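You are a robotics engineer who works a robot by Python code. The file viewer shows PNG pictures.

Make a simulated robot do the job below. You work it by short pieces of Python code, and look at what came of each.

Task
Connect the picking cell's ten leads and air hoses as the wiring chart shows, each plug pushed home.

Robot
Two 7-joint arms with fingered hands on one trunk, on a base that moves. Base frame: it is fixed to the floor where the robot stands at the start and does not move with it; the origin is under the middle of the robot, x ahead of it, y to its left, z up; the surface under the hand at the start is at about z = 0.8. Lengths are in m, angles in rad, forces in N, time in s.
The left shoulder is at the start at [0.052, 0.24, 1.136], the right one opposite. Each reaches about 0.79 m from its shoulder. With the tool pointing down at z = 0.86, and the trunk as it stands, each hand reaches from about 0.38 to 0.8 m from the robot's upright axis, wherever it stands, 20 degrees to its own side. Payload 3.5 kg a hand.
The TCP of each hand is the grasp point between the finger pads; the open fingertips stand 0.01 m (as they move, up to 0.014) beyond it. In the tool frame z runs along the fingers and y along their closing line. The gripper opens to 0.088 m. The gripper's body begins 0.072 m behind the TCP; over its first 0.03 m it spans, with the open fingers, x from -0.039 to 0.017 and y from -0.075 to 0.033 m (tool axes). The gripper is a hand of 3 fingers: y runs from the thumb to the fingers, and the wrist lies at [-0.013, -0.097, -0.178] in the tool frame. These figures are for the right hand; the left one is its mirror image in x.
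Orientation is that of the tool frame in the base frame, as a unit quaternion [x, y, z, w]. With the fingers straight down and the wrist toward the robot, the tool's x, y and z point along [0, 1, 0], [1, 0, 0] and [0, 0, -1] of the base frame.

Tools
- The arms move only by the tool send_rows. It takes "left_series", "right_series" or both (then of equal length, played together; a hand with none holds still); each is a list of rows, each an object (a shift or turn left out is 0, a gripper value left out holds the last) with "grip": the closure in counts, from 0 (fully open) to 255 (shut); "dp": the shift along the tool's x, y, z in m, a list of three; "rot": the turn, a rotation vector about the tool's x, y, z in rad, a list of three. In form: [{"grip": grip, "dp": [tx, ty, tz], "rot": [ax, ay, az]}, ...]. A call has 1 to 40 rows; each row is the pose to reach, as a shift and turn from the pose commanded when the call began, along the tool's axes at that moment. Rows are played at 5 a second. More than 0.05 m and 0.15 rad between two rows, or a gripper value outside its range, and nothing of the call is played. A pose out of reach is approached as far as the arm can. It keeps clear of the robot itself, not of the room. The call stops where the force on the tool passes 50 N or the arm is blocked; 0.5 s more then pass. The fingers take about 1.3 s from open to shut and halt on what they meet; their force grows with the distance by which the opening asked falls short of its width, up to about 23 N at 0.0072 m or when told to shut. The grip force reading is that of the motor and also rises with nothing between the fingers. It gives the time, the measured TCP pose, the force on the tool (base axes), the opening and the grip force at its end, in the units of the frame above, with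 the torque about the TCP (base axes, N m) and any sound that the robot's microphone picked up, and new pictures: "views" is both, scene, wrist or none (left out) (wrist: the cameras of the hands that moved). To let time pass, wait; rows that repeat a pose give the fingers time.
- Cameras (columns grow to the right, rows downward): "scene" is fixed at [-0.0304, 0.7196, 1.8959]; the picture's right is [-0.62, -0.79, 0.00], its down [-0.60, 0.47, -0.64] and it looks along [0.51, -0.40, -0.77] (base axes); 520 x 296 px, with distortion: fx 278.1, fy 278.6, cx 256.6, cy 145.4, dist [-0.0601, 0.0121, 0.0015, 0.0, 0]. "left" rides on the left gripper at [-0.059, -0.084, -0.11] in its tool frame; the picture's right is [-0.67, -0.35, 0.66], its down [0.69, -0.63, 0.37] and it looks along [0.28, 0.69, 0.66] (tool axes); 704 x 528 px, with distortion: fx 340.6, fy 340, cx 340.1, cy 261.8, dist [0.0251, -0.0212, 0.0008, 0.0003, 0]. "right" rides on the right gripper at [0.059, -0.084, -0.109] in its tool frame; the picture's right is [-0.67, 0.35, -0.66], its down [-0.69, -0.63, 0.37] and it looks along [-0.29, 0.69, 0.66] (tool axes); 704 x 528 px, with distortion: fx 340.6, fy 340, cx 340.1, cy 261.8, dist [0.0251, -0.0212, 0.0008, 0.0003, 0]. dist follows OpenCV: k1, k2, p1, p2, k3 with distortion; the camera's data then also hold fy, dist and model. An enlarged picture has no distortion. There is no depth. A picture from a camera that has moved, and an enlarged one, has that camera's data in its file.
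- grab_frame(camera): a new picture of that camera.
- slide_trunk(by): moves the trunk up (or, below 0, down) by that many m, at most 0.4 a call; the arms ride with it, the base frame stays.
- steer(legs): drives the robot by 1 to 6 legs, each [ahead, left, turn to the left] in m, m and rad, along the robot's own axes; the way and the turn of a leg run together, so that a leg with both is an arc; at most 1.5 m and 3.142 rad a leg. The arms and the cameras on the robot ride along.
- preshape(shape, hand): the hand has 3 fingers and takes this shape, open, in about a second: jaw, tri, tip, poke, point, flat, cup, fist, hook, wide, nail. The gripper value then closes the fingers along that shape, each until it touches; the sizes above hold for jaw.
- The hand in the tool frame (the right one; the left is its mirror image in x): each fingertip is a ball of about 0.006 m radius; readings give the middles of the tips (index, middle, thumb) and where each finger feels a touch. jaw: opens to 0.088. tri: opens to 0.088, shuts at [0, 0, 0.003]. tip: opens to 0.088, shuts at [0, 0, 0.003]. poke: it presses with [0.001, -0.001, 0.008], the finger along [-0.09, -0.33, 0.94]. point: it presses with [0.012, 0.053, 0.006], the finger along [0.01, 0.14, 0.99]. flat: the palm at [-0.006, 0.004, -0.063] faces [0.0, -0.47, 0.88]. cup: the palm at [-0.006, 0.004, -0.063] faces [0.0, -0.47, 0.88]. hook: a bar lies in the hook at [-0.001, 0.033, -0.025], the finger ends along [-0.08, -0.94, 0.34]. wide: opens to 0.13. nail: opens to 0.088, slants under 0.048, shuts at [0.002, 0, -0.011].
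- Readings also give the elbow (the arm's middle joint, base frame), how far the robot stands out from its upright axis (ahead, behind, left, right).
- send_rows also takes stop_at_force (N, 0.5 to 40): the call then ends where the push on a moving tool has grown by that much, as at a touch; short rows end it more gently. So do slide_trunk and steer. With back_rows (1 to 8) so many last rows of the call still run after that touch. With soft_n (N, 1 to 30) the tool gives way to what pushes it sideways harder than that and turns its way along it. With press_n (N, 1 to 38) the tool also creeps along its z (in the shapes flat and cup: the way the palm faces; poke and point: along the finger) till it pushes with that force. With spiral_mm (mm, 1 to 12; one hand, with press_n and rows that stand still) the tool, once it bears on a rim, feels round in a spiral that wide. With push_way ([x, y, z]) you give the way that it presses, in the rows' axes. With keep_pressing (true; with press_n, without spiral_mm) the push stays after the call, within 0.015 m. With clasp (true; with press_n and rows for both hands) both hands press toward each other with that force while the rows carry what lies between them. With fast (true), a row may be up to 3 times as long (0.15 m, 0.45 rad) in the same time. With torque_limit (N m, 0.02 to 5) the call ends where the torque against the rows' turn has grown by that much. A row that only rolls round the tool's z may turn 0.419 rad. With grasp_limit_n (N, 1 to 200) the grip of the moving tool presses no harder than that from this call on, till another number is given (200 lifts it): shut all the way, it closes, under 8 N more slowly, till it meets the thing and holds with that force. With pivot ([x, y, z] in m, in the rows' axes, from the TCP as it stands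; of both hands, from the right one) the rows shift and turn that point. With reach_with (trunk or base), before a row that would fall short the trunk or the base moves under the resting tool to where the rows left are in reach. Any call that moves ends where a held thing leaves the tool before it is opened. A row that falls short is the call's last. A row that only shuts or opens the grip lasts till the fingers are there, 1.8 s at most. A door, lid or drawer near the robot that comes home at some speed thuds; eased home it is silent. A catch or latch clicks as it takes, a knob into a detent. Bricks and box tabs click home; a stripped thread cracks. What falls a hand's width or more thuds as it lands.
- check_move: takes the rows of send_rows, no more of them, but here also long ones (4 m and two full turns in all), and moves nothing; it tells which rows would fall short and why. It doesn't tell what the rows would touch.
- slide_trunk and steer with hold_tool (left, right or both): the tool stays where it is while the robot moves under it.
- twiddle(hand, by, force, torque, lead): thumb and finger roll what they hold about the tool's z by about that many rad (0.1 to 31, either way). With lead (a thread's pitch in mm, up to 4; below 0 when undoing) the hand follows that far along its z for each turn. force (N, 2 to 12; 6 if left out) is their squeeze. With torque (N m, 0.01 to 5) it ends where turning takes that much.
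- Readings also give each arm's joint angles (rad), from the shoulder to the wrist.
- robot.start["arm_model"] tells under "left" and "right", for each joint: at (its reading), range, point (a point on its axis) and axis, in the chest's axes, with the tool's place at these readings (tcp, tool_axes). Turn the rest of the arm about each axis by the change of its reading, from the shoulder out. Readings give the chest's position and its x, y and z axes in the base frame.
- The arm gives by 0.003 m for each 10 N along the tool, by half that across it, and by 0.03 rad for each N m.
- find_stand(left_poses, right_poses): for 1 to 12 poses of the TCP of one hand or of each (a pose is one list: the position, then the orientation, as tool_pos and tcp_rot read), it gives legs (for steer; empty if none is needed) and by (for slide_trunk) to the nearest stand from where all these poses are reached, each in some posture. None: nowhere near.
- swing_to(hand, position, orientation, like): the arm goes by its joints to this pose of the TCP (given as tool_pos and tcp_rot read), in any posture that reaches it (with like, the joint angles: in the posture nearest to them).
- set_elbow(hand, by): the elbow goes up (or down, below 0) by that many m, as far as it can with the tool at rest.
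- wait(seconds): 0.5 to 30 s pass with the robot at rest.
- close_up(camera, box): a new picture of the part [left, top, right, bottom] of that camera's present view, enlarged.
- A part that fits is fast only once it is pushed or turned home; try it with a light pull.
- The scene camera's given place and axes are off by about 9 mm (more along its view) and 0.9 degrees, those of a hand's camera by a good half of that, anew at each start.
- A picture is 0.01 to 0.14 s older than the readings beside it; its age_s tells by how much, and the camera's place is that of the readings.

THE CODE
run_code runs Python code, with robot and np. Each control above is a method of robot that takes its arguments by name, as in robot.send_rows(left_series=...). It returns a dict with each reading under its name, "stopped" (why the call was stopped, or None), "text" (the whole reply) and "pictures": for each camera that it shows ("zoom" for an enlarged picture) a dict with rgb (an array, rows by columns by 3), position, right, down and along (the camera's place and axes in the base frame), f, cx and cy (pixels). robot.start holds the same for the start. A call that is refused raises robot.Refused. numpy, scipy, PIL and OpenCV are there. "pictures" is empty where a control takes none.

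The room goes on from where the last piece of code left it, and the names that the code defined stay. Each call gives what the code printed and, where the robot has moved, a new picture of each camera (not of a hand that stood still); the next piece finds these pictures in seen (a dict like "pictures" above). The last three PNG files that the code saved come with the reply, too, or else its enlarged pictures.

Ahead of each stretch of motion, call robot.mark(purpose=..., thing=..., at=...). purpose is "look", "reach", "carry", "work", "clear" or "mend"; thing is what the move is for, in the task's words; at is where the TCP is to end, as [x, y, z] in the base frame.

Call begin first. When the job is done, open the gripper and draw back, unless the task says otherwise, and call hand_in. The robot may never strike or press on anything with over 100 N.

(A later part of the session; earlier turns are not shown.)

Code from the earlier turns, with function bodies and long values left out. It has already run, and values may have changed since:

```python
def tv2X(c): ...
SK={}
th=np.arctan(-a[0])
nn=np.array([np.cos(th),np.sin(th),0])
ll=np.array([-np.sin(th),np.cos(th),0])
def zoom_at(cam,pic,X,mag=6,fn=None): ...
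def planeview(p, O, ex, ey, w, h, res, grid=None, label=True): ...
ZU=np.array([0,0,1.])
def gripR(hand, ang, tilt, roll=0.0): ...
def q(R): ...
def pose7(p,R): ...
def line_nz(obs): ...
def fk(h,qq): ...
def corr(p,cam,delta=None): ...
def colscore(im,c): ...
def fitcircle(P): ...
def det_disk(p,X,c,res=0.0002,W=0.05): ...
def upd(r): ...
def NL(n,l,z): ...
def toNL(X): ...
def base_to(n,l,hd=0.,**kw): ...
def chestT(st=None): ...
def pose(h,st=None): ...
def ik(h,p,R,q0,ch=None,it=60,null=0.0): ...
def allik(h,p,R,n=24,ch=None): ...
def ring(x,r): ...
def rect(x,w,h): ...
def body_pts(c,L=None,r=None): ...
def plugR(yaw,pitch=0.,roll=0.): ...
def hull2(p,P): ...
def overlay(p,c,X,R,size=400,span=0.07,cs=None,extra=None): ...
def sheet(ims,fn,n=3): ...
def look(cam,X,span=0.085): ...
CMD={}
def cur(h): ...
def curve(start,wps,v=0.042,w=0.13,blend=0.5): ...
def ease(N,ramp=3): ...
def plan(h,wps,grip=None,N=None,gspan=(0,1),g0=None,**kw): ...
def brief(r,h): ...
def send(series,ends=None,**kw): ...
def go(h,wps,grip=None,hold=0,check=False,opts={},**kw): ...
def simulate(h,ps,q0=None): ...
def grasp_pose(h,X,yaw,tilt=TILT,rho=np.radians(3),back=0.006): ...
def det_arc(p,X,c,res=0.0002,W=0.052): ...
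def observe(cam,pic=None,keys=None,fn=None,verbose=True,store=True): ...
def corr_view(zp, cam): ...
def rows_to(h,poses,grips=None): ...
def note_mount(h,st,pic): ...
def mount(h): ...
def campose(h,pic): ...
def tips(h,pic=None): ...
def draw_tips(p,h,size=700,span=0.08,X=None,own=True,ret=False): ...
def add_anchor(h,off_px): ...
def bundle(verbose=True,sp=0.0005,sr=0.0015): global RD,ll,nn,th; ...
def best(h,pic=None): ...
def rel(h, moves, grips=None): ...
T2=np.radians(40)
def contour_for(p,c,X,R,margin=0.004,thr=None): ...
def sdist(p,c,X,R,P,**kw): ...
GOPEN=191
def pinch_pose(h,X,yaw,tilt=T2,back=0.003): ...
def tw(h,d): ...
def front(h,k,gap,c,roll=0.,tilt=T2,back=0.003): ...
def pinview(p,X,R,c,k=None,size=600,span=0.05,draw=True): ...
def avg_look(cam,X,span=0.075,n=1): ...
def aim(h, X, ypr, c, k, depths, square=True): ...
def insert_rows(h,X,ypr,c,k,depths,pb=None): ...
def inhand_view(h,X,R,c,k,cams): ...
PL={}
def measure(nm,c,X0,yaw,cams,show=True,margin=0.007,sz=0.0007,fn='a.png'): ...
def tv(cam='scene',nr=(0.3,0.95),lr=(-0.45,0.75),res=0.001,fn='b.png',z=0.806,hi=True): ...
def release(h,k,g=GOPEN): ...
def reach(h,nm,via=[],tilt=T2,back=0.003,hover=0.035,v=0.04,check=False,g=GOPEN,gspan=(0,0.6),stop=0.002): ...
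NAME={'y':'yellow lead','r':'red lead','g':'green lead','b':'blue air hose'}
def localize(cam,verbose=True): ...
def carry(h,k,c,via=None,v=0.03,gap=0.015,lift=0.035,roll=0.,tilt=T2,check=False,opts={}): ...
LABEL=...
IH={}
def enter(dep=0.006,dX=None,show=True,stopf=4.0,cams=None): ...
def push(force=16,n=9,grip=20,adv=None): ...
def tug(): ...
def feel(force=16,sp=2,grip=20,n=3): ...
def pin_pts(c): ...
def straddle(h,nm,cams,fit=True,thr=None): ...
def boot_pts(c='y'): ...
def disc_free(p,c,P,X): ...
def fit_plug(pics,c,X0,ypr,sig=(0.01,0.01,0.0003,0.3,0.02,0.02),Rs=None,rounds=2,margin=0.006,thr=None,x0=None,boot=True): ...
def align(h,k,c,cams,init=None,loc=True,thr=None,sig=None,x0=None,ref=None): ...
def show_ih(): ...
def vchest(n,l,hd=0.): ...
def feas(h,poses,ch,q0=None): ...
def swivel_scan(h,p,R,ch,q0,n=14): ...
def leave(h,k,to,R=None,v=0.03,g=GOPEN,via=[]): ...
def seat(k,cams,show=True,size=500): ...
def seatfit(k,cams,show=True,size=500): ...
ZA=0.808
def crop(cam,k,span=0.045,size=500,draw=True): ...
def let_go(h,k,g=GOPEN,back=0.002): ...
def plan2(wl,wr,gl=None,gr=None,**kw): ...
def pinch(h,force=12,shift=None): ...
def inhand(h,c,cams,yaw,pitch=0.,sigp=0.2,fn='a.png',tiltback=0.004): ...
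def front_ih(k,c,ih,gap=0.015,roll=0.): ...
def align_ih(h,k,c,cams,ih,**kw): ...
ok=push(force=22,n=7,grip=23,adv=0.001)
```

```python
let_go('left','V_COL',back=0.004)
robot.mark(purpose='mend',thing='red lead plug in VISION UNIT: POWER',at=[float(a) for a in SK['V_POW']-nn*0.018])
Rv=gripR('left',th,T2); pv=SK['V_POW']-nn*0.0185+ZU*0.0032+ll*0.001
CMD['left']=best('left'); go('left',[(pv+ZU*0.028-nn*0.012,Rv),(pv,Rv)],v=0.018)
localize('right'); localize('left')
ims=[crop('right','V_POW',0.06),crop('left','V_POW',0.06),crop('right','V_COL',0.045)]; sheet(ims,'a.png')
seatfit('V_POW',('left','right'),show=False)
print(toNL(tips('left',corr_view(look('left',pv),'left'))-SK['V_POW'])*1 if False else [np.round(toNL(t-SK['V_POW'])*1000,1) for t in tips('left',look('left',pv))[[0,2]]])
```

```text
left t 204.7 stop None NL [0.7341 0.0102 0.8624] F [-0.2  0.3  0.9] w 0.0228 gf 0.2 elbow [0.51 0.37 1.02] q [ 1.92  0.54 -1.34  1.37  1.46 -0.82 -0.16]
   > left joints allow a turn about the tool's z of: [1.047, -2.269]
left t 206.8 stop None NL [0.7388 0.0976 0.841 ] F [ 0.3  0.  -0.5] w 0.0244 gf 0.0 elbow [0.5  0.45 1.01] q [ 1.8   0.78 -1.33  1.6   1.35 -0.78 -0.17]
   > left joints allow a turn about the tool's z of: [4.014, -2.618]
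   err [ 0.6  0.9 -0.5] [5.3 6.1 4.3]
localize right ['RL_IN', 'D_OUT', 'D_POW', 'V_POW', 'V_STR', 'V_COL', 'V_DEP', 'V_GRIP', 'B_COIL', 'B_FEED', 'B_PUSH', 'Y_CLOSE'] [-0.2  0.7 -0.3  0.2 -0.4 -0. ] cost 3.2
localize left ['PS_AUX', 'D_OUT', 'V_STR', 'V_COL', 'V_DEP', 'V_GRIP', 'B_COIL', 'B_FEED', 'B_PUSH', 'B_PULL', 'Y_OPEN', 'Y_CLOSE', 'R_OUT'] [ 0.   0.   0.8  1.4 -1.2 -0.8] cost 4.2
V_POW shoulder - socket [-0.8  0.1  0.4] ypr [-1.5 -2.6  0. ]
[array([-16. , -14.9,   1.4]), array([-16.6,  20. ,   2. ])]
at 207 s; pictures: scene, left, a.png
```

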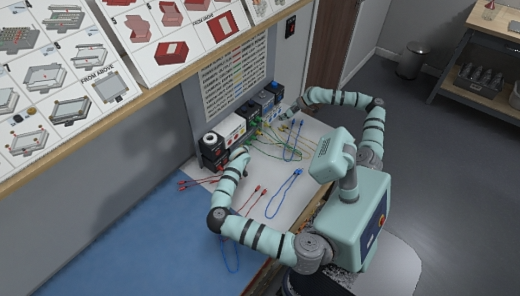

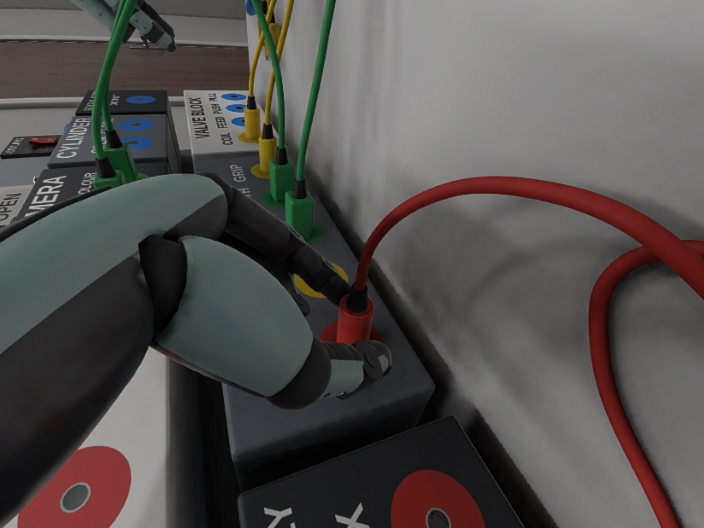

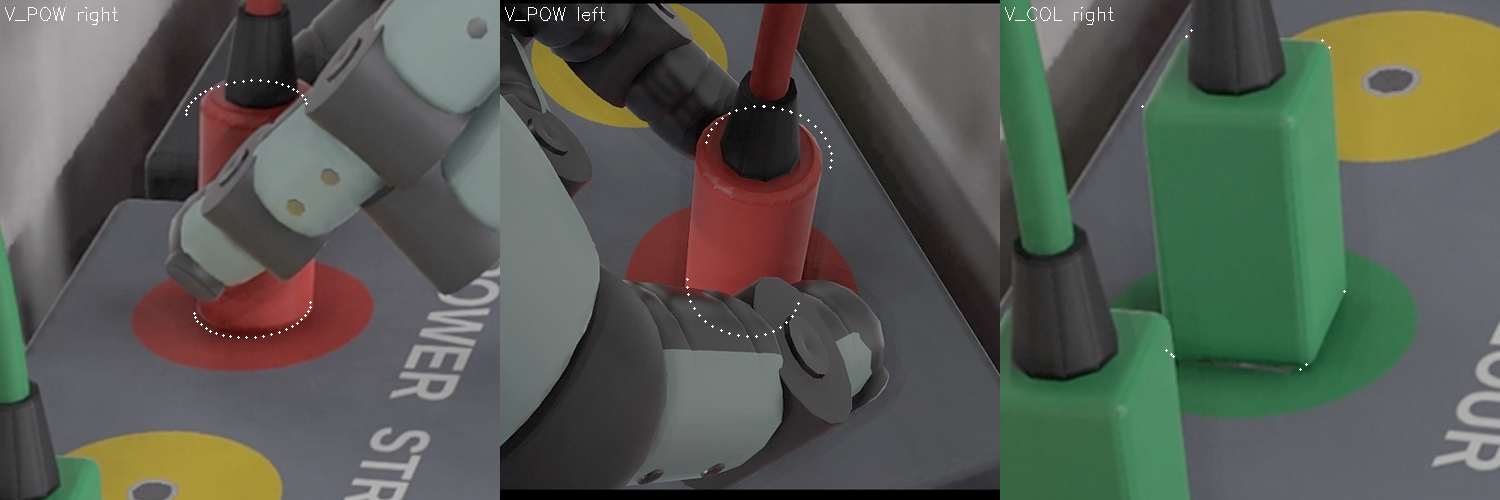

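```python
d=-ll*0.002
r=send({'left':rel('left',[d*0.7,d,d,d,d],[None,205,225,255,255])},grasp_limit_n=14)
IH.update(h='left',k='V_POW',c='r')
d=nn*0.0015-ZU*0.0012-ll*0.0004
r=send({'left':rel('left',[d*0.4,d*0.8,d,d,d,d],[255]*6)},press_n=12,push_way=tw('left',nn),grasp_limit_n=16)
localize('right'); sheet([crop('right','V_POW',0.06),crop('left','V_POW',0.06)],'a.png')
```

```text
left t 208.7 stop None NL [0.739  0.0951 0.8415] F [0.6 0.7 1.2] w 0.0149 gf 13.9 elbow [0.5  0.45 1.01] q [ 1.81  0.77 -1.33  1.59  1.35 -0.78 -0.17]
   > left_mean force: [-0.27, 0.78, 0.26]
   > left_touch: [[-0.0019, 0.0064, 0.0019], -, [-0.0006, -0.0069, 0.0023]]
   > right_mean force: [0.05, -0.27, -0.3]
   > left joints allow a turn about the tool's z of: [4.014, -2.618]
left t 210.2 stop None NL [0.7435 0.0943 0.8412] F [-10.4   3.    2.4] w 0.0155 gf 16.1 elbow [0.5  0.44 1.01] q [ 1.81  0.76 -1.33  1.55  1.38 -0.78 -0.21]
   > left_mean force: [-10.13, 0.41, 1.39]
   > left_touch: [[-0.0068, 0.0062, 0.0024], -, [-0.0038, -0.0066, 0.0018]]
   > right_mean force: [-0.14, -0.01, 0.06]
   > left joints allow a turn about the tool's z of: [3.84, -2.618]
localize right ['RL_IN', 'D_OUT', 'D_POW', 'V_POW', 'V_STR', 'V_COL', 'V_DEP', 'V_GRIP', 'B_COIL', 'B_FEED', 'B_PUSH', 'Y_CLOSE'] [-0.6  0.7  0.7 -0.4 -0.5  0.4] cost 4.5
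at 210 s; pictures: scene, left, a.png
```

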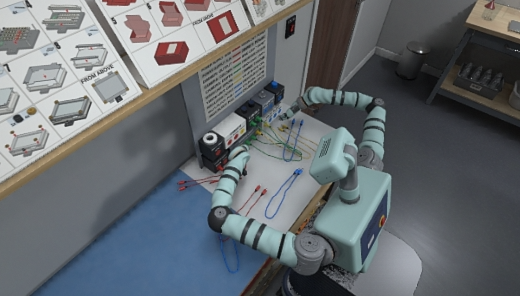

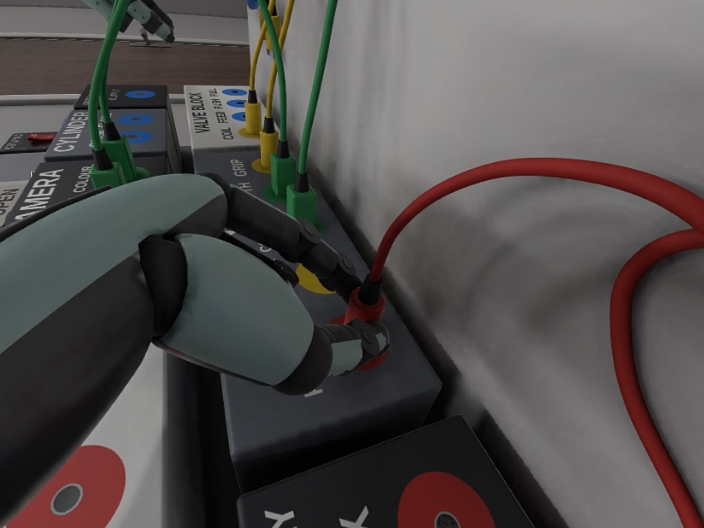

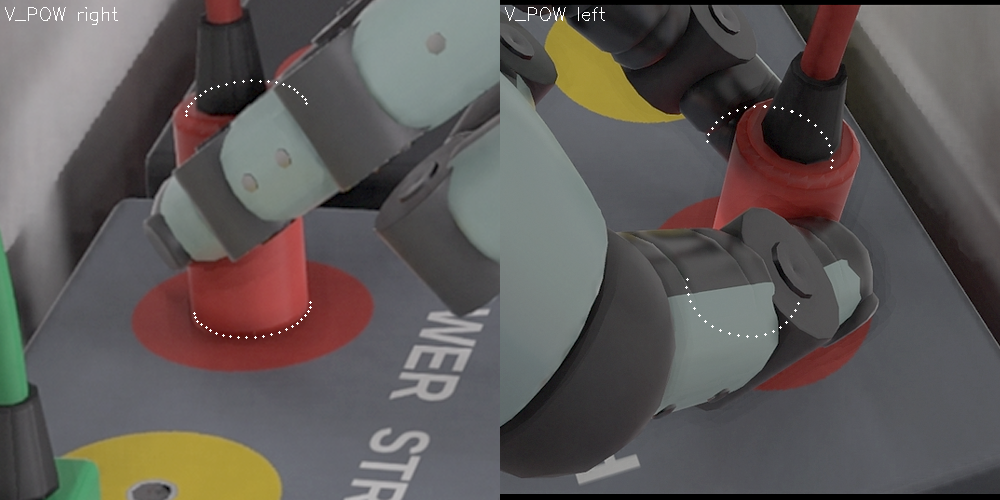

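```python
robot.mark(purpose='clear',thing='plug in VISION UNIT: POWER',at=[float(a) for a in pose('left')[0]+ZU*0.02-nn*0.02])
b=-nn*0.002+ZU*0.0013+ll*0.0018; dz=-pose('left')[1][:,2]
r=send({'left':rel('left',[b*0.6,b,b,b-nn*0.001,b-nn*0.002,b-nn*0.002+dz*0.004,b-nn*0.002+dz*0.013,b-nn*0.002+dz*0.026],[255,255,255,225,GOPEN,GOPEN,GOPEN,GOPEN])})
localize('right'); localize('left'); seatfit('V_POW',('left','right'),show=False); sheet([crop('right','V_POW',0.05),crop('left','V_POW',0.05)],'a.png')
ims=measure('Y2a','y',NL(0.685,-0.198,ZA),th,('right','scene'),show=False)+measure('Y2b','y',NL(0.682,-0.229,ZA),th,('right','scene'),show=False); sheet(ims,'c.png',4)
tv(lr=(-0.45,0.6),nr=(0.35,0.95))
```

```text
left t 212.7 stop None NL [0.727  0.0957 0.8621] F [-1.  -0.2 -0.3] w 0.0218 gf 0.1 elbow [0.5  0.46 1.02] q [ 1.84  0.8  -1.32  1.65  1.37 -0.83 -0.12]
   > left joints allow a turn about the tool's z of: [4.014, -2.618]
localize right ['RL_IN', 'PS_MAIN', 'PS_AUX', 'D_OUT', 'D_POW', 'V_POW', 'V_STR', 'V_COL', 'V_DEP', 'V_GRIP', 'B_COIL', 'B_FEED', 'B_PUSH', 'Y_CLOSE'] [ 0.4 -0.2  0.5  0.5 -1.1 -0. ] cost 4.3
localize left ['PS_AUX', 'D_OUT', 'D_POW', 'V_POW', 'V_STR', 'V_COL', 'V_DEP', 'V_GRIP', 'B_COIL', 'B_FEED', 'B_PUSH', 'B_PULL', 'Y_OPEN', 'Y_CLOSE', 'R_OUT'] [-1.6  0.6  0.4  1.4 -2.8 -0.5] cost 10.0
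V_POW shoulder - socket [ 0.  -0.1  0. ] ypr [-0.3  0.7 -0. ]
Y2a NL [ 0.6834 -0.1976  0.808 ] yaw rel -3.3
Y2b NL [ 0.6802 -0.2281  0.8077] yaw rel -1.3
at 213 s; pictures: scene, left, a.png, c.png, b.png
```

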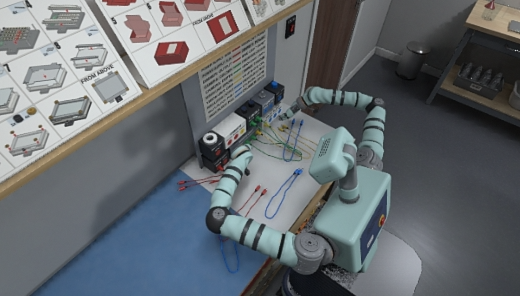

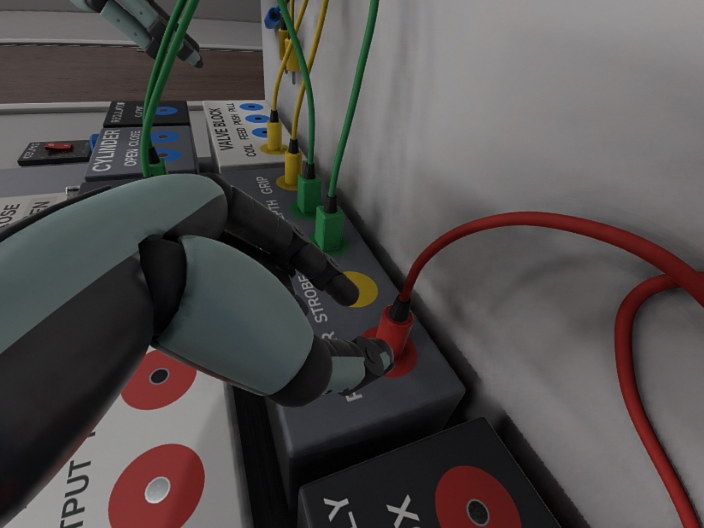

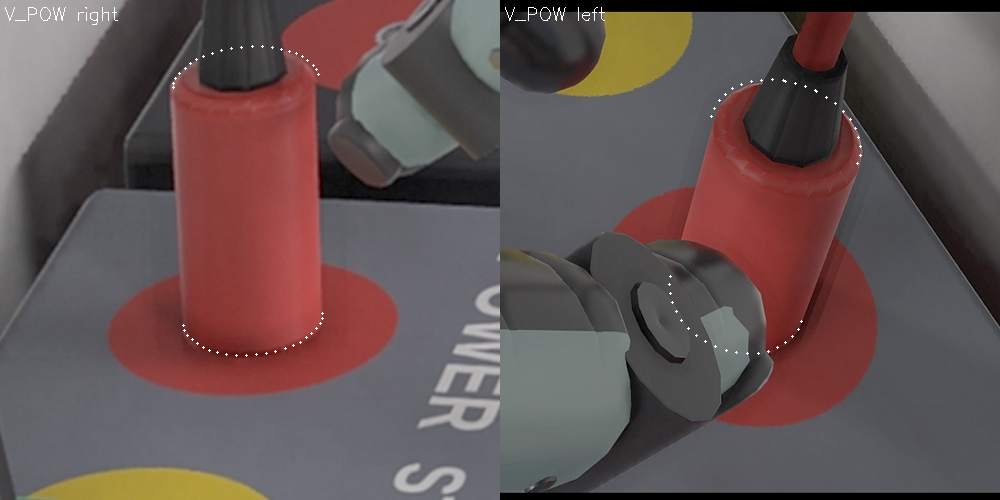

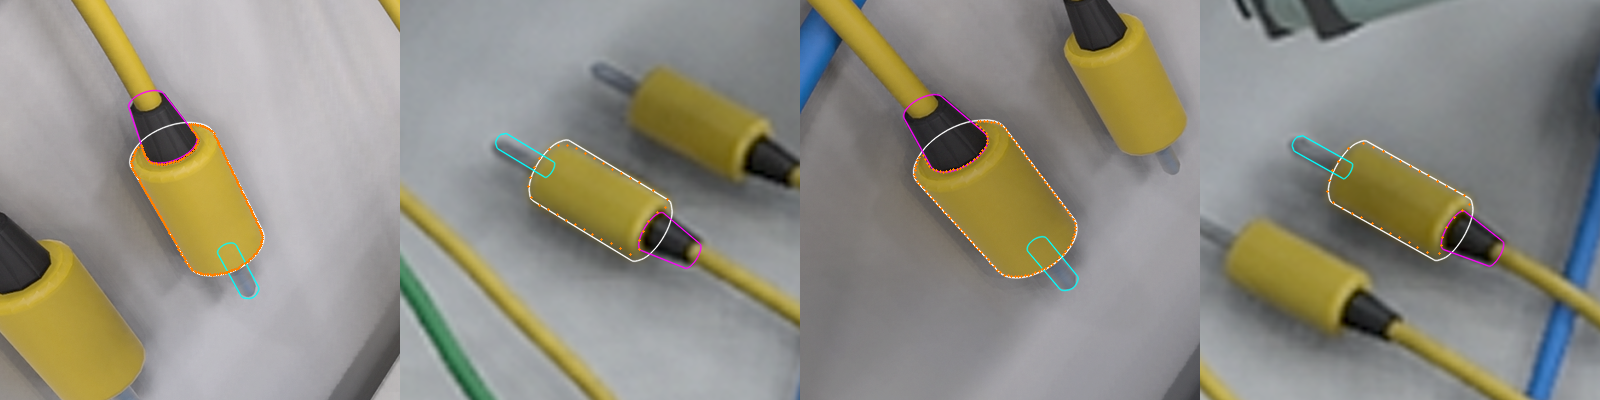

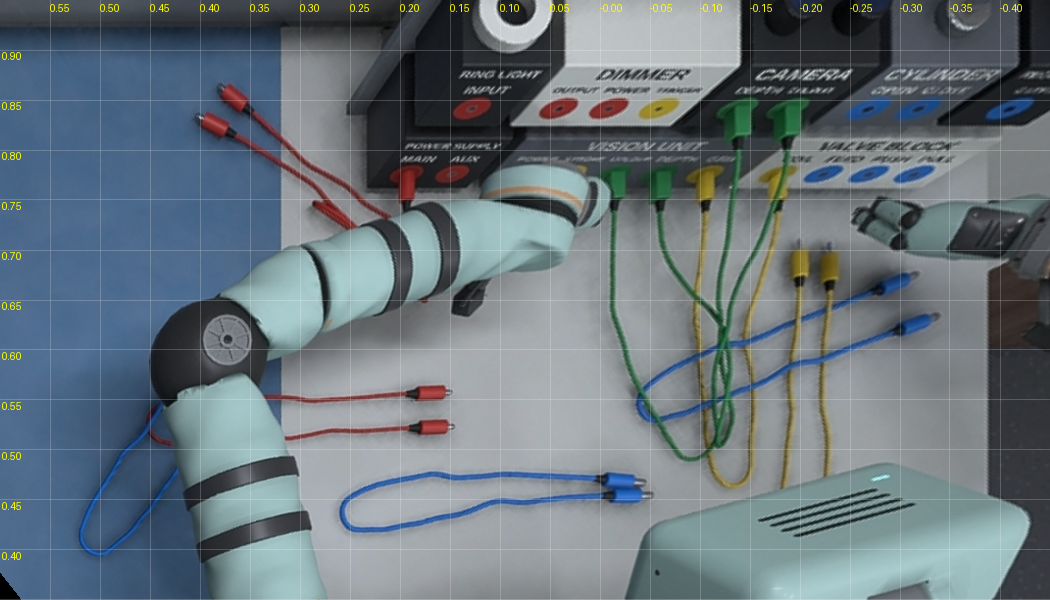

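```python
CMD['left']=pl,Rl=best('left'); CMD['right']=pr,Rr=best('right')
pg,Rg=pinch_pose('right',*PL['Y2a'][1:],back=0.004)
wl=[(NL(0.69,0.15,0.94),Rl),(NL(0.68,0.40,0.98),gripR('left',th+np.radians(12),T2))]
wr=[(pg+ZU*0.04,Rg),(pg+ZU*0.005,Rg)]
ser,ends,psl,psr=plan2(wl,wr,gr=197,v=0.035)
robot.mark(purpose='reach',thing='yellow lead plug',at=[float(a) for a in pg])
send(ser,ends); sh=straddle('right','Y2a',('right','scene')); print(sh)
```

```text
left t 215.6 stop None NL [0.6818 0.4006 0.9784] F [-0.7 -0.8  0.3] w 0.0211 gf 0.0 elbow [0.32 0.63 1.08] q [ 1.84  1.71 -1.2   1.94  2.09 -0.89 -0.67]
   > left joints allow a turn about the tool's z of: [3.84, -0.524]
   > right joints allow a turn about the tool's z of: [0.349, -3.665]
   err [ 1.8  0.6 -1.6] [-2.3 -8.1 -2.2]
right t 215.6 stop None NL [ 0.6798 -0.1979  0.8157] F [0.7 0.3 0.1] w 0.0201 gf 0.0 elbow [ 0.31 -0.39  1.02] q [ 1.04  1.66 -0.83  1.84  2.3  -0.63 -1.44]
   > left joints allow a turn about the tool's z of: [3.84, -0.524]
   > right joints allow a turn about the tool's z of: [0.349, -3.665]
   err [ 0.4 -0.5  1.2] [-4.5  1.3  5. ]
refit [ 0.6864 -0.1969  0.8095] -4.5
tips vs plug [[-4.5, 16.1, 4.6], [-4.4, -17.9, 4.7]] hand yaw -3.4
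[0.0032 0.0015 0.    ]
at 216 s; pictures: scene, right, left, a.png
```

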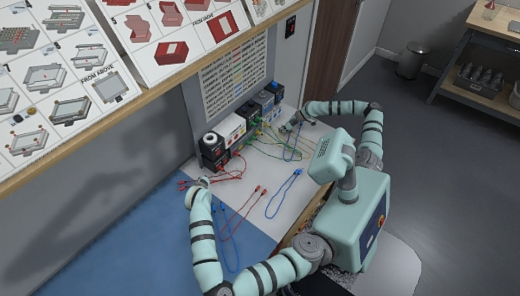

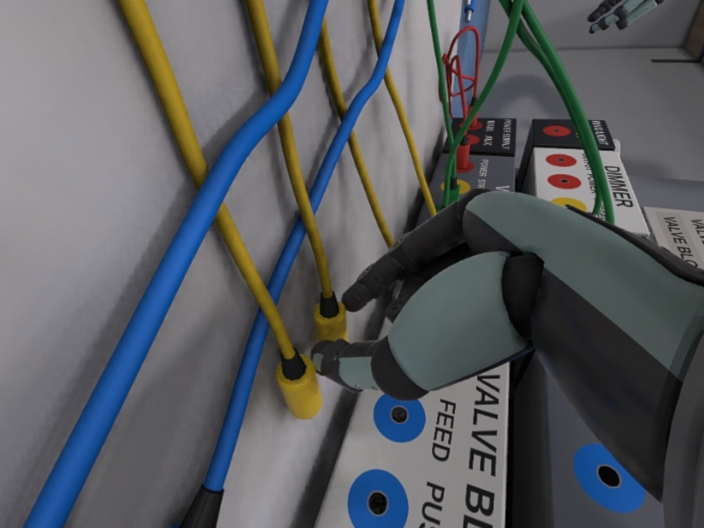

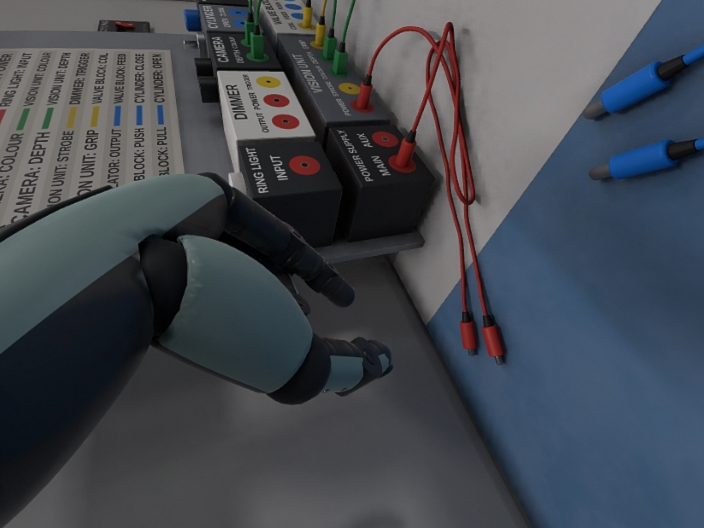

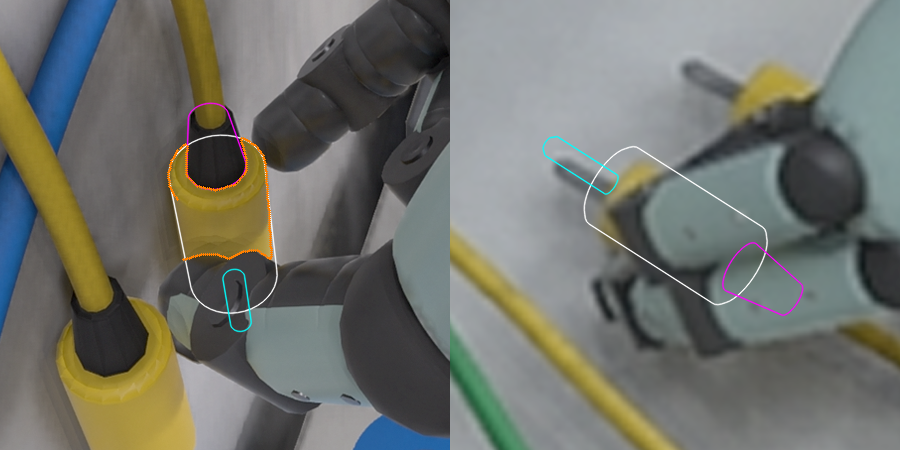

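```python
import inspect
print(PL.keys())
print(NAME, LABEL)
tv(lr=(-0.42,0.5),nr=(0.33,0.95))
```

```text
dict_keys(['Y1a', 'G2b', 'G2a', 'R2a', 'R2b', 'G1a', 'G1b', 'B1a', 'B1b', 'Y2a', 'Y2b'])
{'y': 'yellow lead', 'r': 'red lead', 'g': 'green lead', 'b': 'blue air hose'} {'RL_IN': 'RING LIGHT: INPUT', 'PS_MAIN': 'POWER SUPPLY: MAIN', 'PS_AUX': 'POWER SUPPLY: AUX', 'D_OUT': 'DIMMER: OUTPUT', 'D_POW': 'DIMMER: POWER', 'D_TRIG': 'DIMMER: TRIGGER', 'V_POW': 'VISION UNIT: POWER', 'V_STR': 'VISION UNIT: STROBE', 'V_COL': 'VISION UNIT: COLOUR', 'V_DEP': 'VISION UNIT: DEPTH', 'V_GRIP': 'VISION UNIT: GRIP', 'C_DEP': 'CAMERA: DEPTH', 'C_COL': 'CAMERA: COLOUR', 'B_COIL': 'VALVE BLOCK: COIL', 'B_FEED': 'VALVE BLOCK: FEED', 'B_PUSH': 'VALVE BLOCK: PUSH', 'B_PULL': 'VALVE BLOCK: PULL', 'Y_OPEN': 'CYLINDER: OPEN', 'Y_CLOSE': 'CYLINDER: CLOSE', 'R_OUT': 'REGULATOR: OUTPUT'}
at 216 s; pictures: b.png
```

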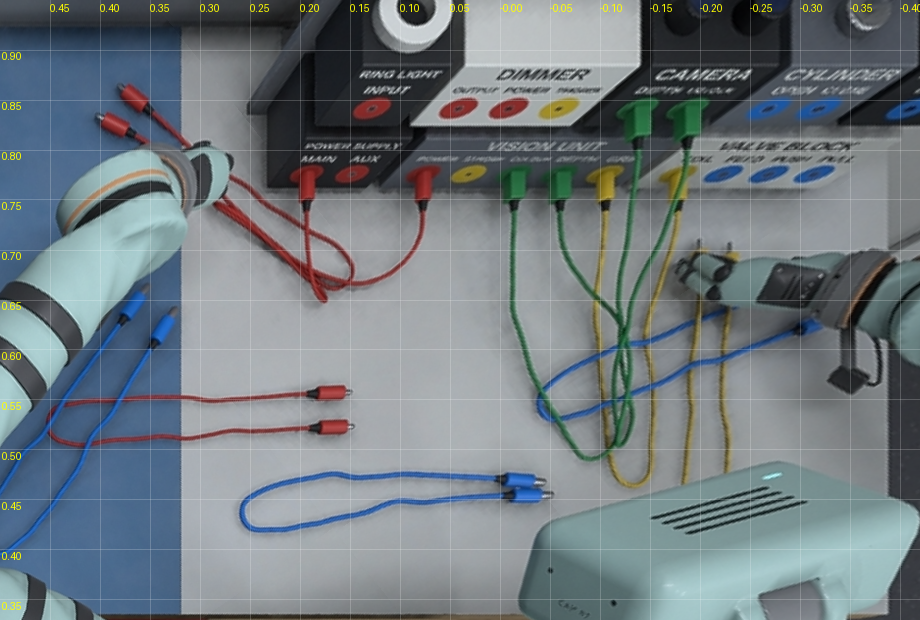

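```python
print(PL['Y2a'], toNL(PL['Y2a'][1]))
sh=straddle('right','Y2a',('right','scene'),fit=False); print(toNL(sh)*1000)
print(toNL(best('right')[0]))
```

```text
('y', array([ 0.711 , -0.0244,  0.808 ]), np.float64(0.18944216169987954)) [ 0.6834 -0.1976  0.808 ]
tips vs plug [[-1.3, 17.1, 6.2], [-1.9, -16.9, 6.2]] hand yaw -3.4
[ 0.5562 -0.1038  0.    ]
[ 0.6799 -0.1976  0.8162]
at 216 s; pictures: a.png
```

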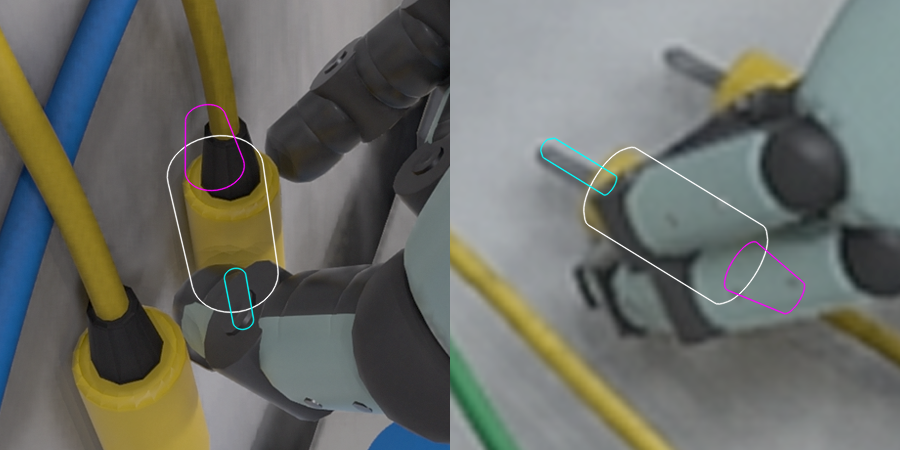

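```python
robot.mark(purpose='reach',thing='yellow lead plug',at=[float(v) for v in NL(0.680,-0.198,0.81)])
r=pinch('right',shift=nn*0.0003)
Rv=gripR('right',th,T2,np.radians(-10))
carry('right','V_STR','y',via=[(NL(0.62,-0.11,0.97),Rv),(NL(0.64,0.05,0.93),Rv)],roll=np.radians(-10),check=True)
ims=[overlay(corr_view(look(cm,PL['Y2a'][1],0.08),cm),'y',PL['Y2a'][1],plugR(PL['Y2a'][2]),450,0.07) for cm in ('right','scene')]
sheet(ims,'a.png')
```

```text
right t 218.1 stop None NL [ 0.6794 -0.1964  0.8093] F [ 0.8 -0.   3.2] w 0.0142 gf 11.9 elbow [ 0.3  -0.39  1.01] q [ 1.03  1.65 -0.83  1.83  2.3  -0.62 -1.44]
   > left_mean force: [-0.2, 0.05, -0.15]
   > right_mean force: [0.27, 0.33, 2.54]
   > right_touch: [[0.0014, 0.0082, 0.0038], -, [-0.0002, -0.007, 0.0012]]
   > right joints allow a turn about the tool's z of: [0.349, -3.665]
tips [[0.0017, 0.01, 0.0033], [-0.0068, -0.0024, -0.049], [0.0004, -0.0109, 0.0014]]
17 rows; every row is in reach
right fingertips at the last pose, as now bent (base frame): [[0.678, 0.233, 0.832], [0.652, 0.223, 0.878], [0.682, 0.214, 0.838]]
(array([ 1.5658,  0.9892, -1.0388,  1.824 ,  1.4616, -1.1208, -0.3104]), np.float64(0.00010661425416712903), array([ 0.4677, -0.2679,  0.9703]))
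at 218 s; pictures: scene, right, a.png
```

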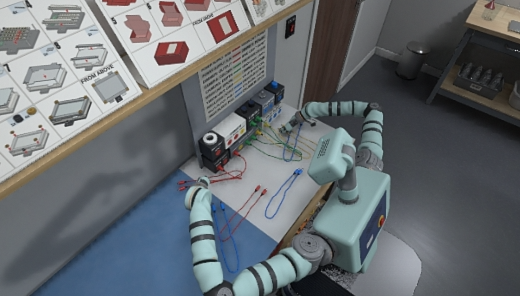

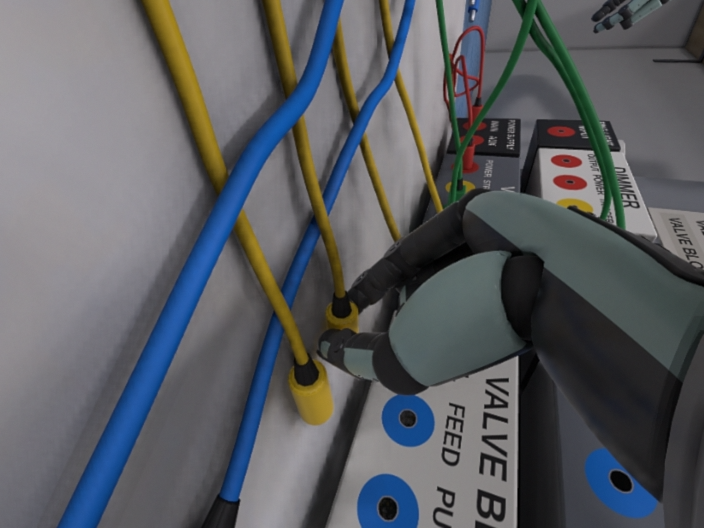

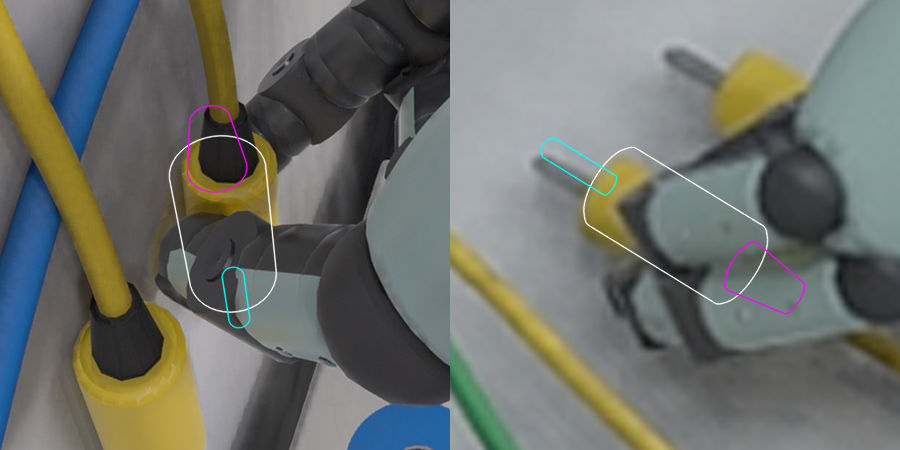

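```python
Rv=gripR('right',th,T2,np.radians(-10))
r=carry('right','V_STR','y',via=[(NL(0.62,-0.13,0.96),Rv),(NL(0.62,0.03,0.95),Rv),(NL(0.67,0.06,0.875),Rv)],roll=np.radians(-10))
tv(lr=(-0.42,0.5),nr=(0.33,0.95))
align('right','V_STR','y',('right','scene','left'))
```

```text
right t 222.7 stop None NL [0.7132 0.0503 0.8359] F [-0.1 -0.2 -0.1] w 0.0118 gf 5.6 elbow [ 0.46 -0.27  0.97] q [ 1.55  1.   -1.02  1.84  1.46 -1.12 -0.31]
   > right_touch: [[0.0001, 0.0054, 0.0027], -, [0.001, -0.0066, 0.0019]]
   > right joints allow a turn about the tool's z of: [2.967, -4.014]
   err [ 0.4 -1.4 -2.4] [-0.3  2.6 -2.6]
localize right ['D_POW', 'V_STR', 'V_COL'] [-0.7 -1.1  1.   1.3 -0.6  0.4] cost 3.8
localize left ['RL_IN', 'PS_MAIN', 'PS_AUX', 'D_OUT', 'D_POW', 'D_TRIG', 'V_POW', 'V_STR', 'V_COL', 'V_DEP', 'V_GRIP', 'C_DEP', 'C_COL', 'B_COIL', 'Y_OPEN', 'Y_CLOSE'] [-0.9  0.7 -0.   0.8  0.3 -1.4] cost 10.7
in hand: centre-TCP [ 3.5  0.9 -1.8] ypr [ 3.6 11.4 -0. ] tip-socket [-14.1   0.8   2.3]
at 223 s; pictures: scene, right, b.png, a.png
```

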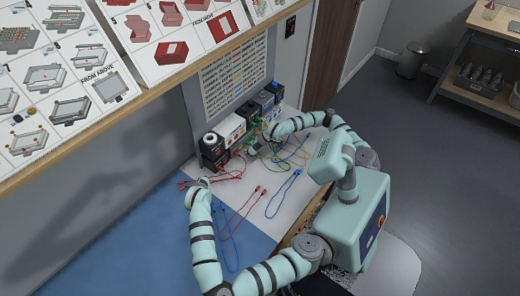

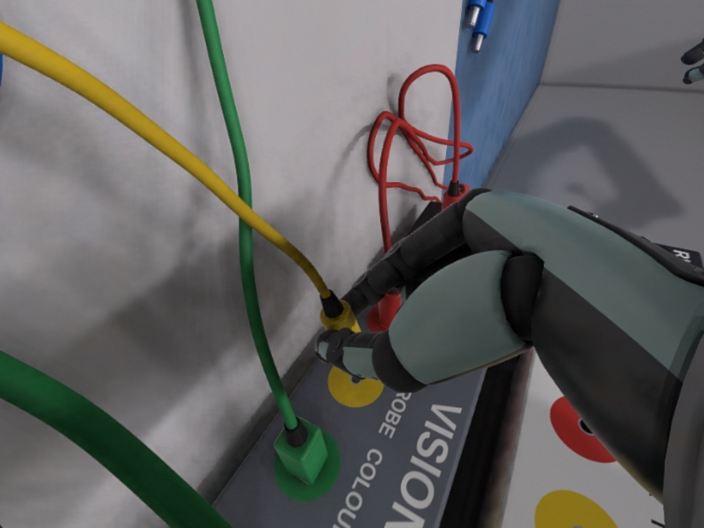

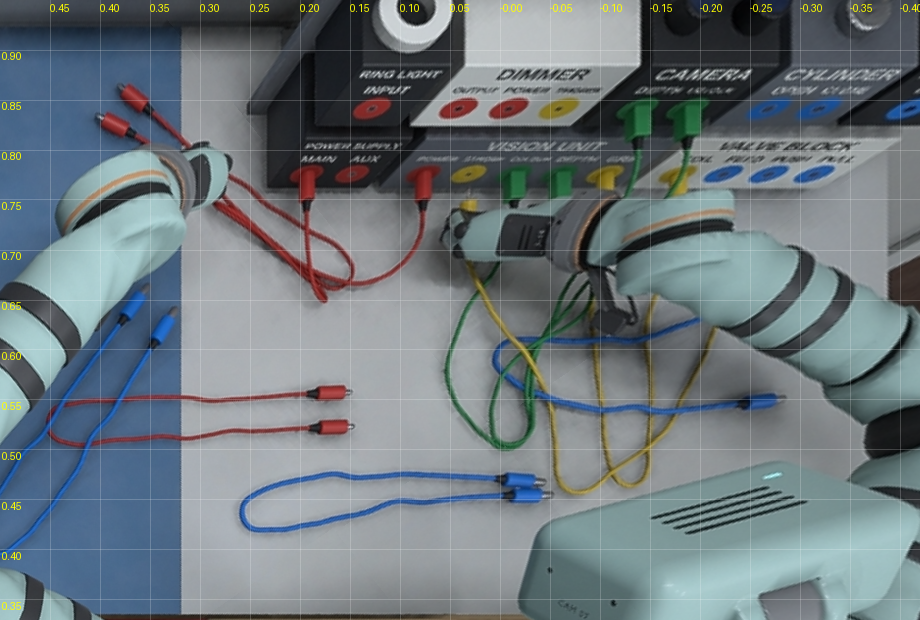

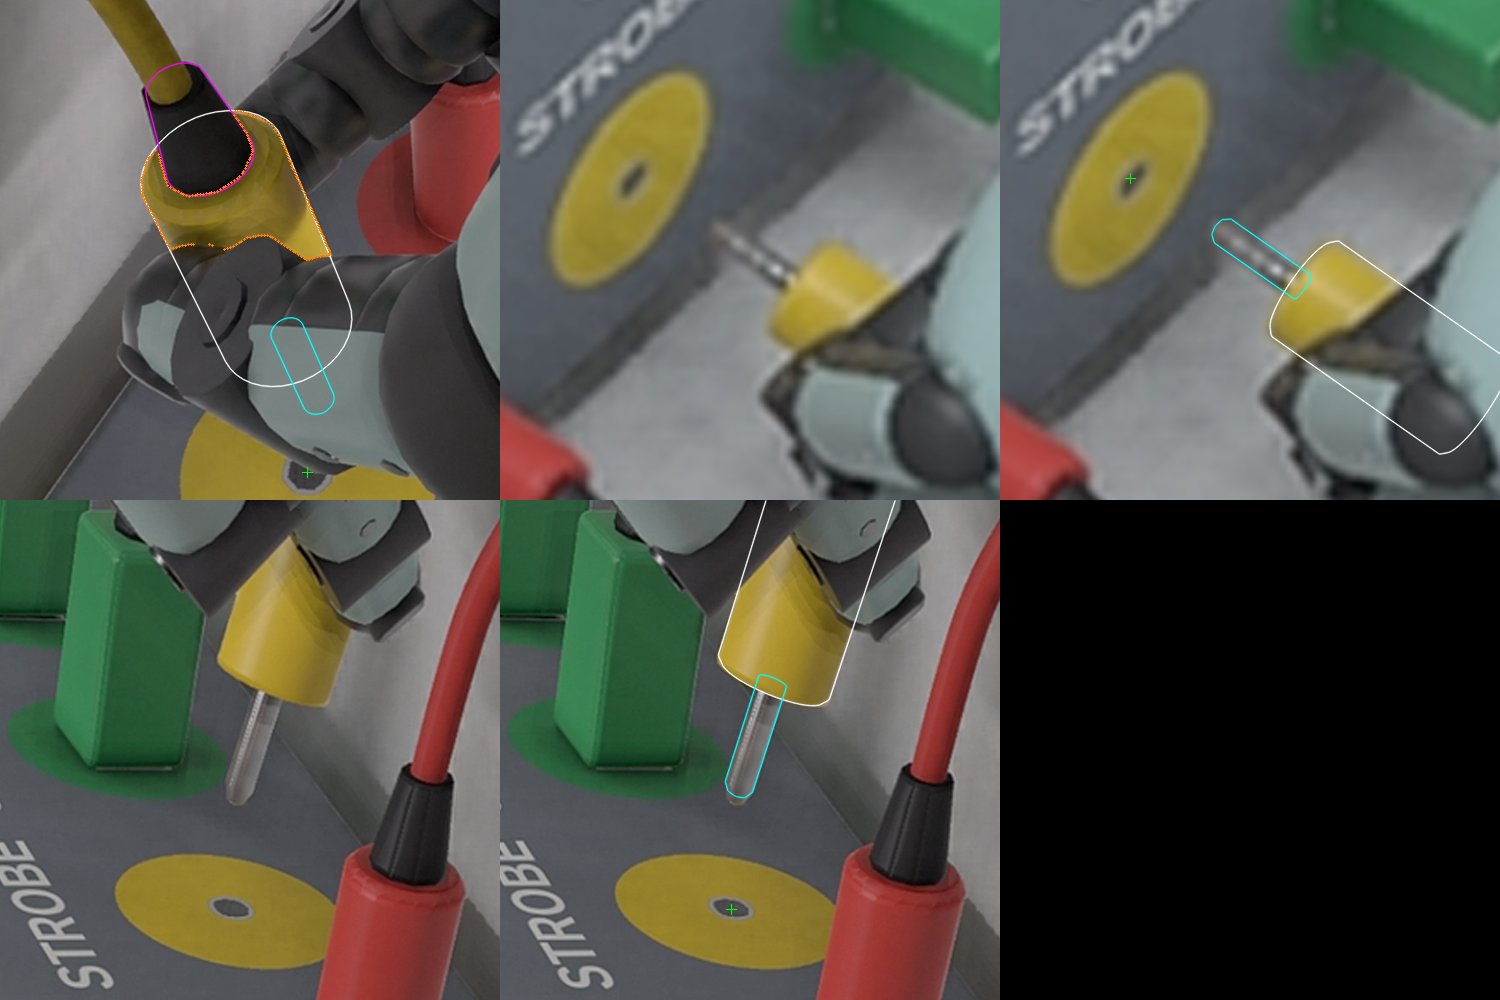

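```python
r=enter(dep=0.007,cams=['right','scene','left'])
```

```text
right t 225.6 stop stopped in row 10 (right hand): the force on the tool changed by as much as was asked; the commanded pose now lies on the row's line, as far along as the tool got NL [0.7328 0.0521 0.8416] F [-0.2 -0.5 -0.6] w 0.0109 gf 10.8 elbow [ 0.48 -0.24  0.99] q [ 1.65  0.92 -1.05  1.6   1.75 -1.25 -0.36]
   > right_touch: [[0.0001, 0.0069, 0.0028], -, [-0.0005, -0.0069, 0.0016]]
   > right joints allow a turn about the tool's z of: [3.142, -3.84]
   > stopped in row 10 (right hand): the force on the tool changed by as much as was asked; the commanded pose now lies on the row's line, as far along as the tool got
tip now [ 4.9  1.2 -0.9] tips [0.0017, 0.01, 0.0033] [0.0, -0.0102, 0.0016]
at 226 s; pictures: scene, right, a.png
```

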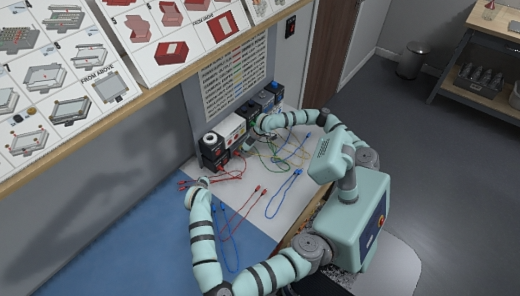

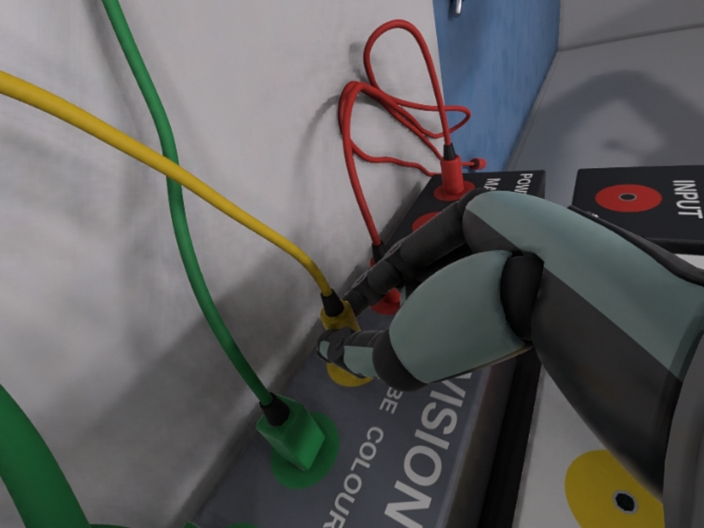

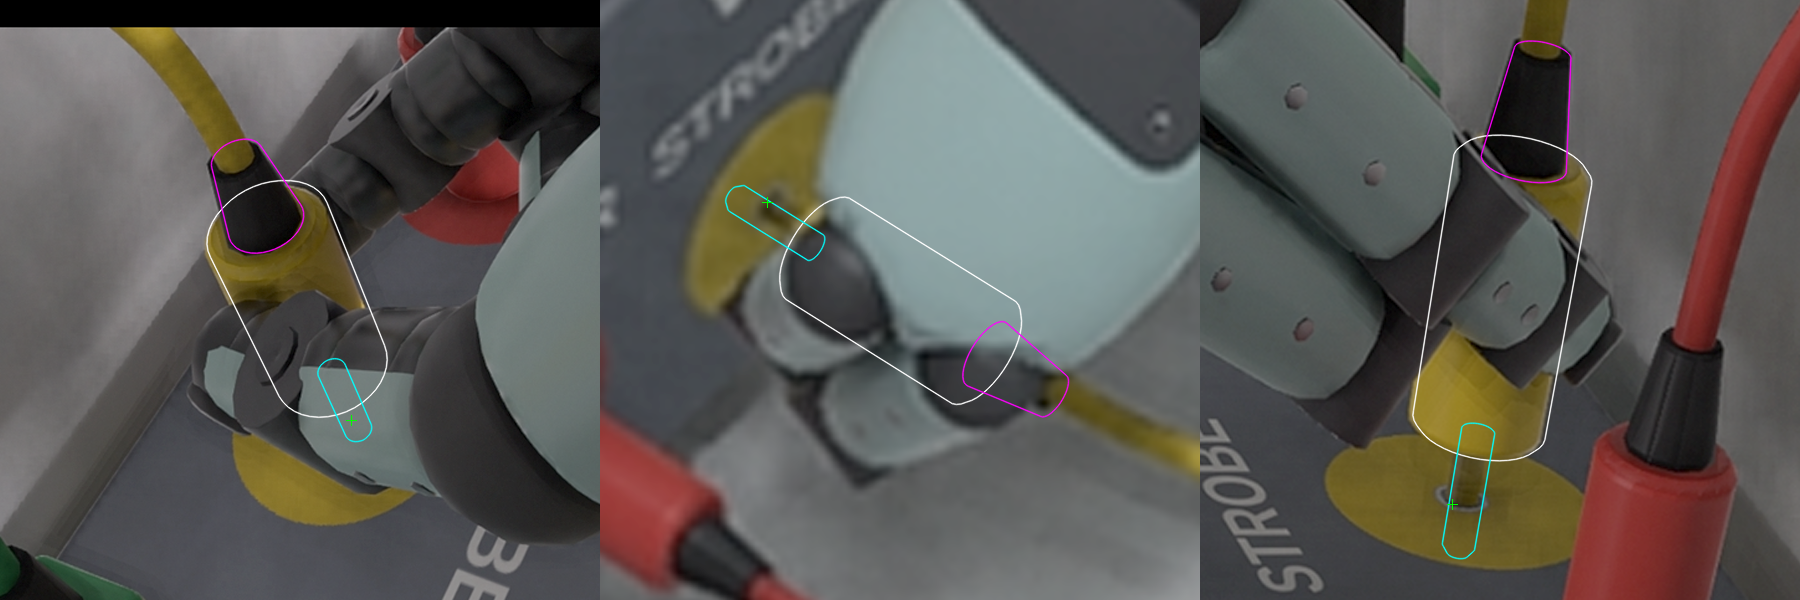

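```python
ok=push(17,n=9,grip=18); print(ok)
for cm in ('right','left'): localize(cm)
sheet([crop('right','V_STR'),crop('left','V_STR')],'a.png')
```

```text
right t 227.6 stop None NL [0.7434 0.0521 0.8399] F [-11.2  -1.2  -2.2] w 0.0102 gf 18.0 elbow [ 0.48 -0.23  0.98] q [ 1.66  0.89 -1.04  1.52  1.78 -1.25 -0.41]
   > left_mean force: [-0.15, -0.03, -0.12]
   > right_mean force: [-10.06, -3.42, -0.52]
   > right_touch: [[0.0019, 0.0067, 0.0031], -, [0.003, -0.0068, 0.0016]]
   > right joints allow a turn about the tool's z of: [3.142, -3.665]
   > heard: snap
TCP to face 13.4 tips [0.0024, 0.0091, 0.0027] [0.003, -0.0113, 0.0024]
True
localize right ['RL_IN', 'PS_MAIN', 'PS_AUX', 'D_TRIG', 'V_STR', 'V_COL'] [ 1.   0.6  0.3  0.2  0.2 -0.8] cost 3.0
localize left ['RL_IN', 'PS_MAIN', 'PS_AUX', 'D_OUT', 'D_POW', 'D_TRIG', 'V_POW', 'C_DEP', 'B_FEED', 'B_PUSH'] [-0.4  0.7  0.8  1.9  1.5 -0.8] cost 5.0
at 228 s; pictures: scene, right, a.png
```

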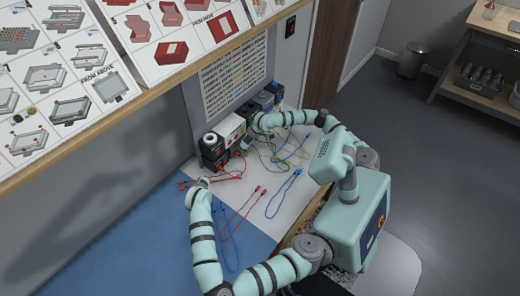

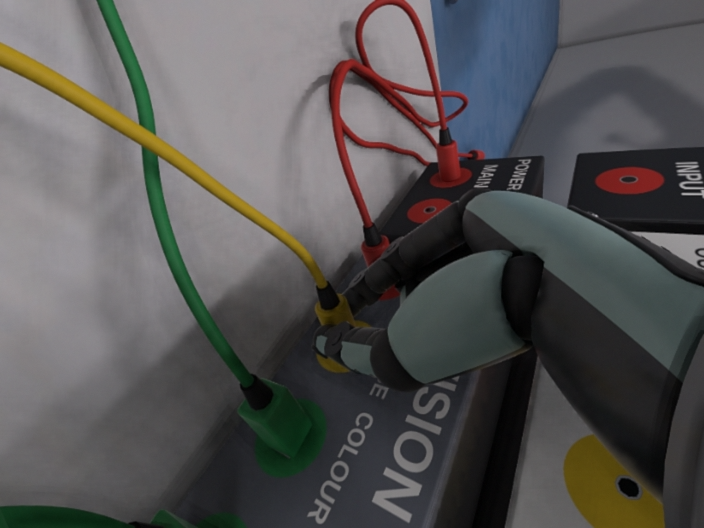

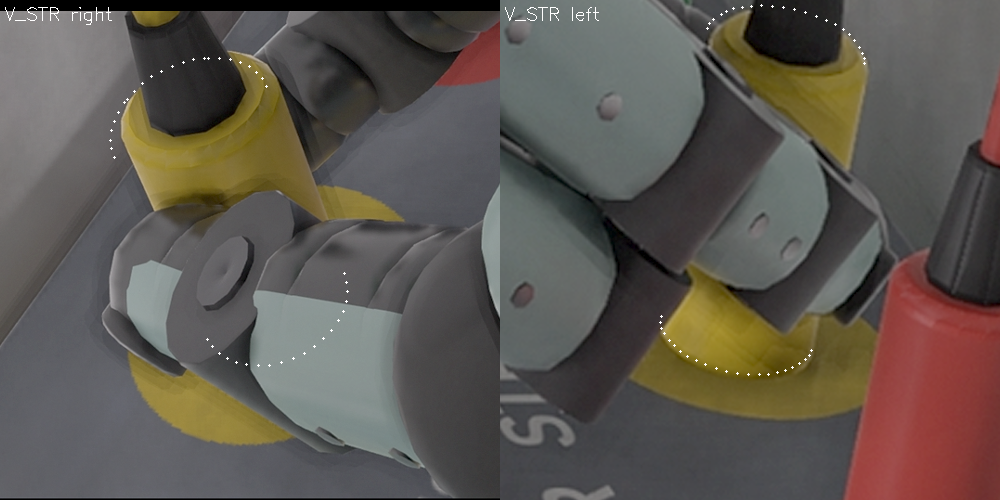

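```python
from PIL import Image
ims=[]
for cm in ('scene','left'):
    p=look(cm,NL(0.66,-0.24,0.808),0.22)
    if p is not None: ims.append(np.array(Image.fromarray(p['rgb']).resize((700,700))))
sheet(ims,'a.png')
```

```text
at 228 s; pictures: a.png
```

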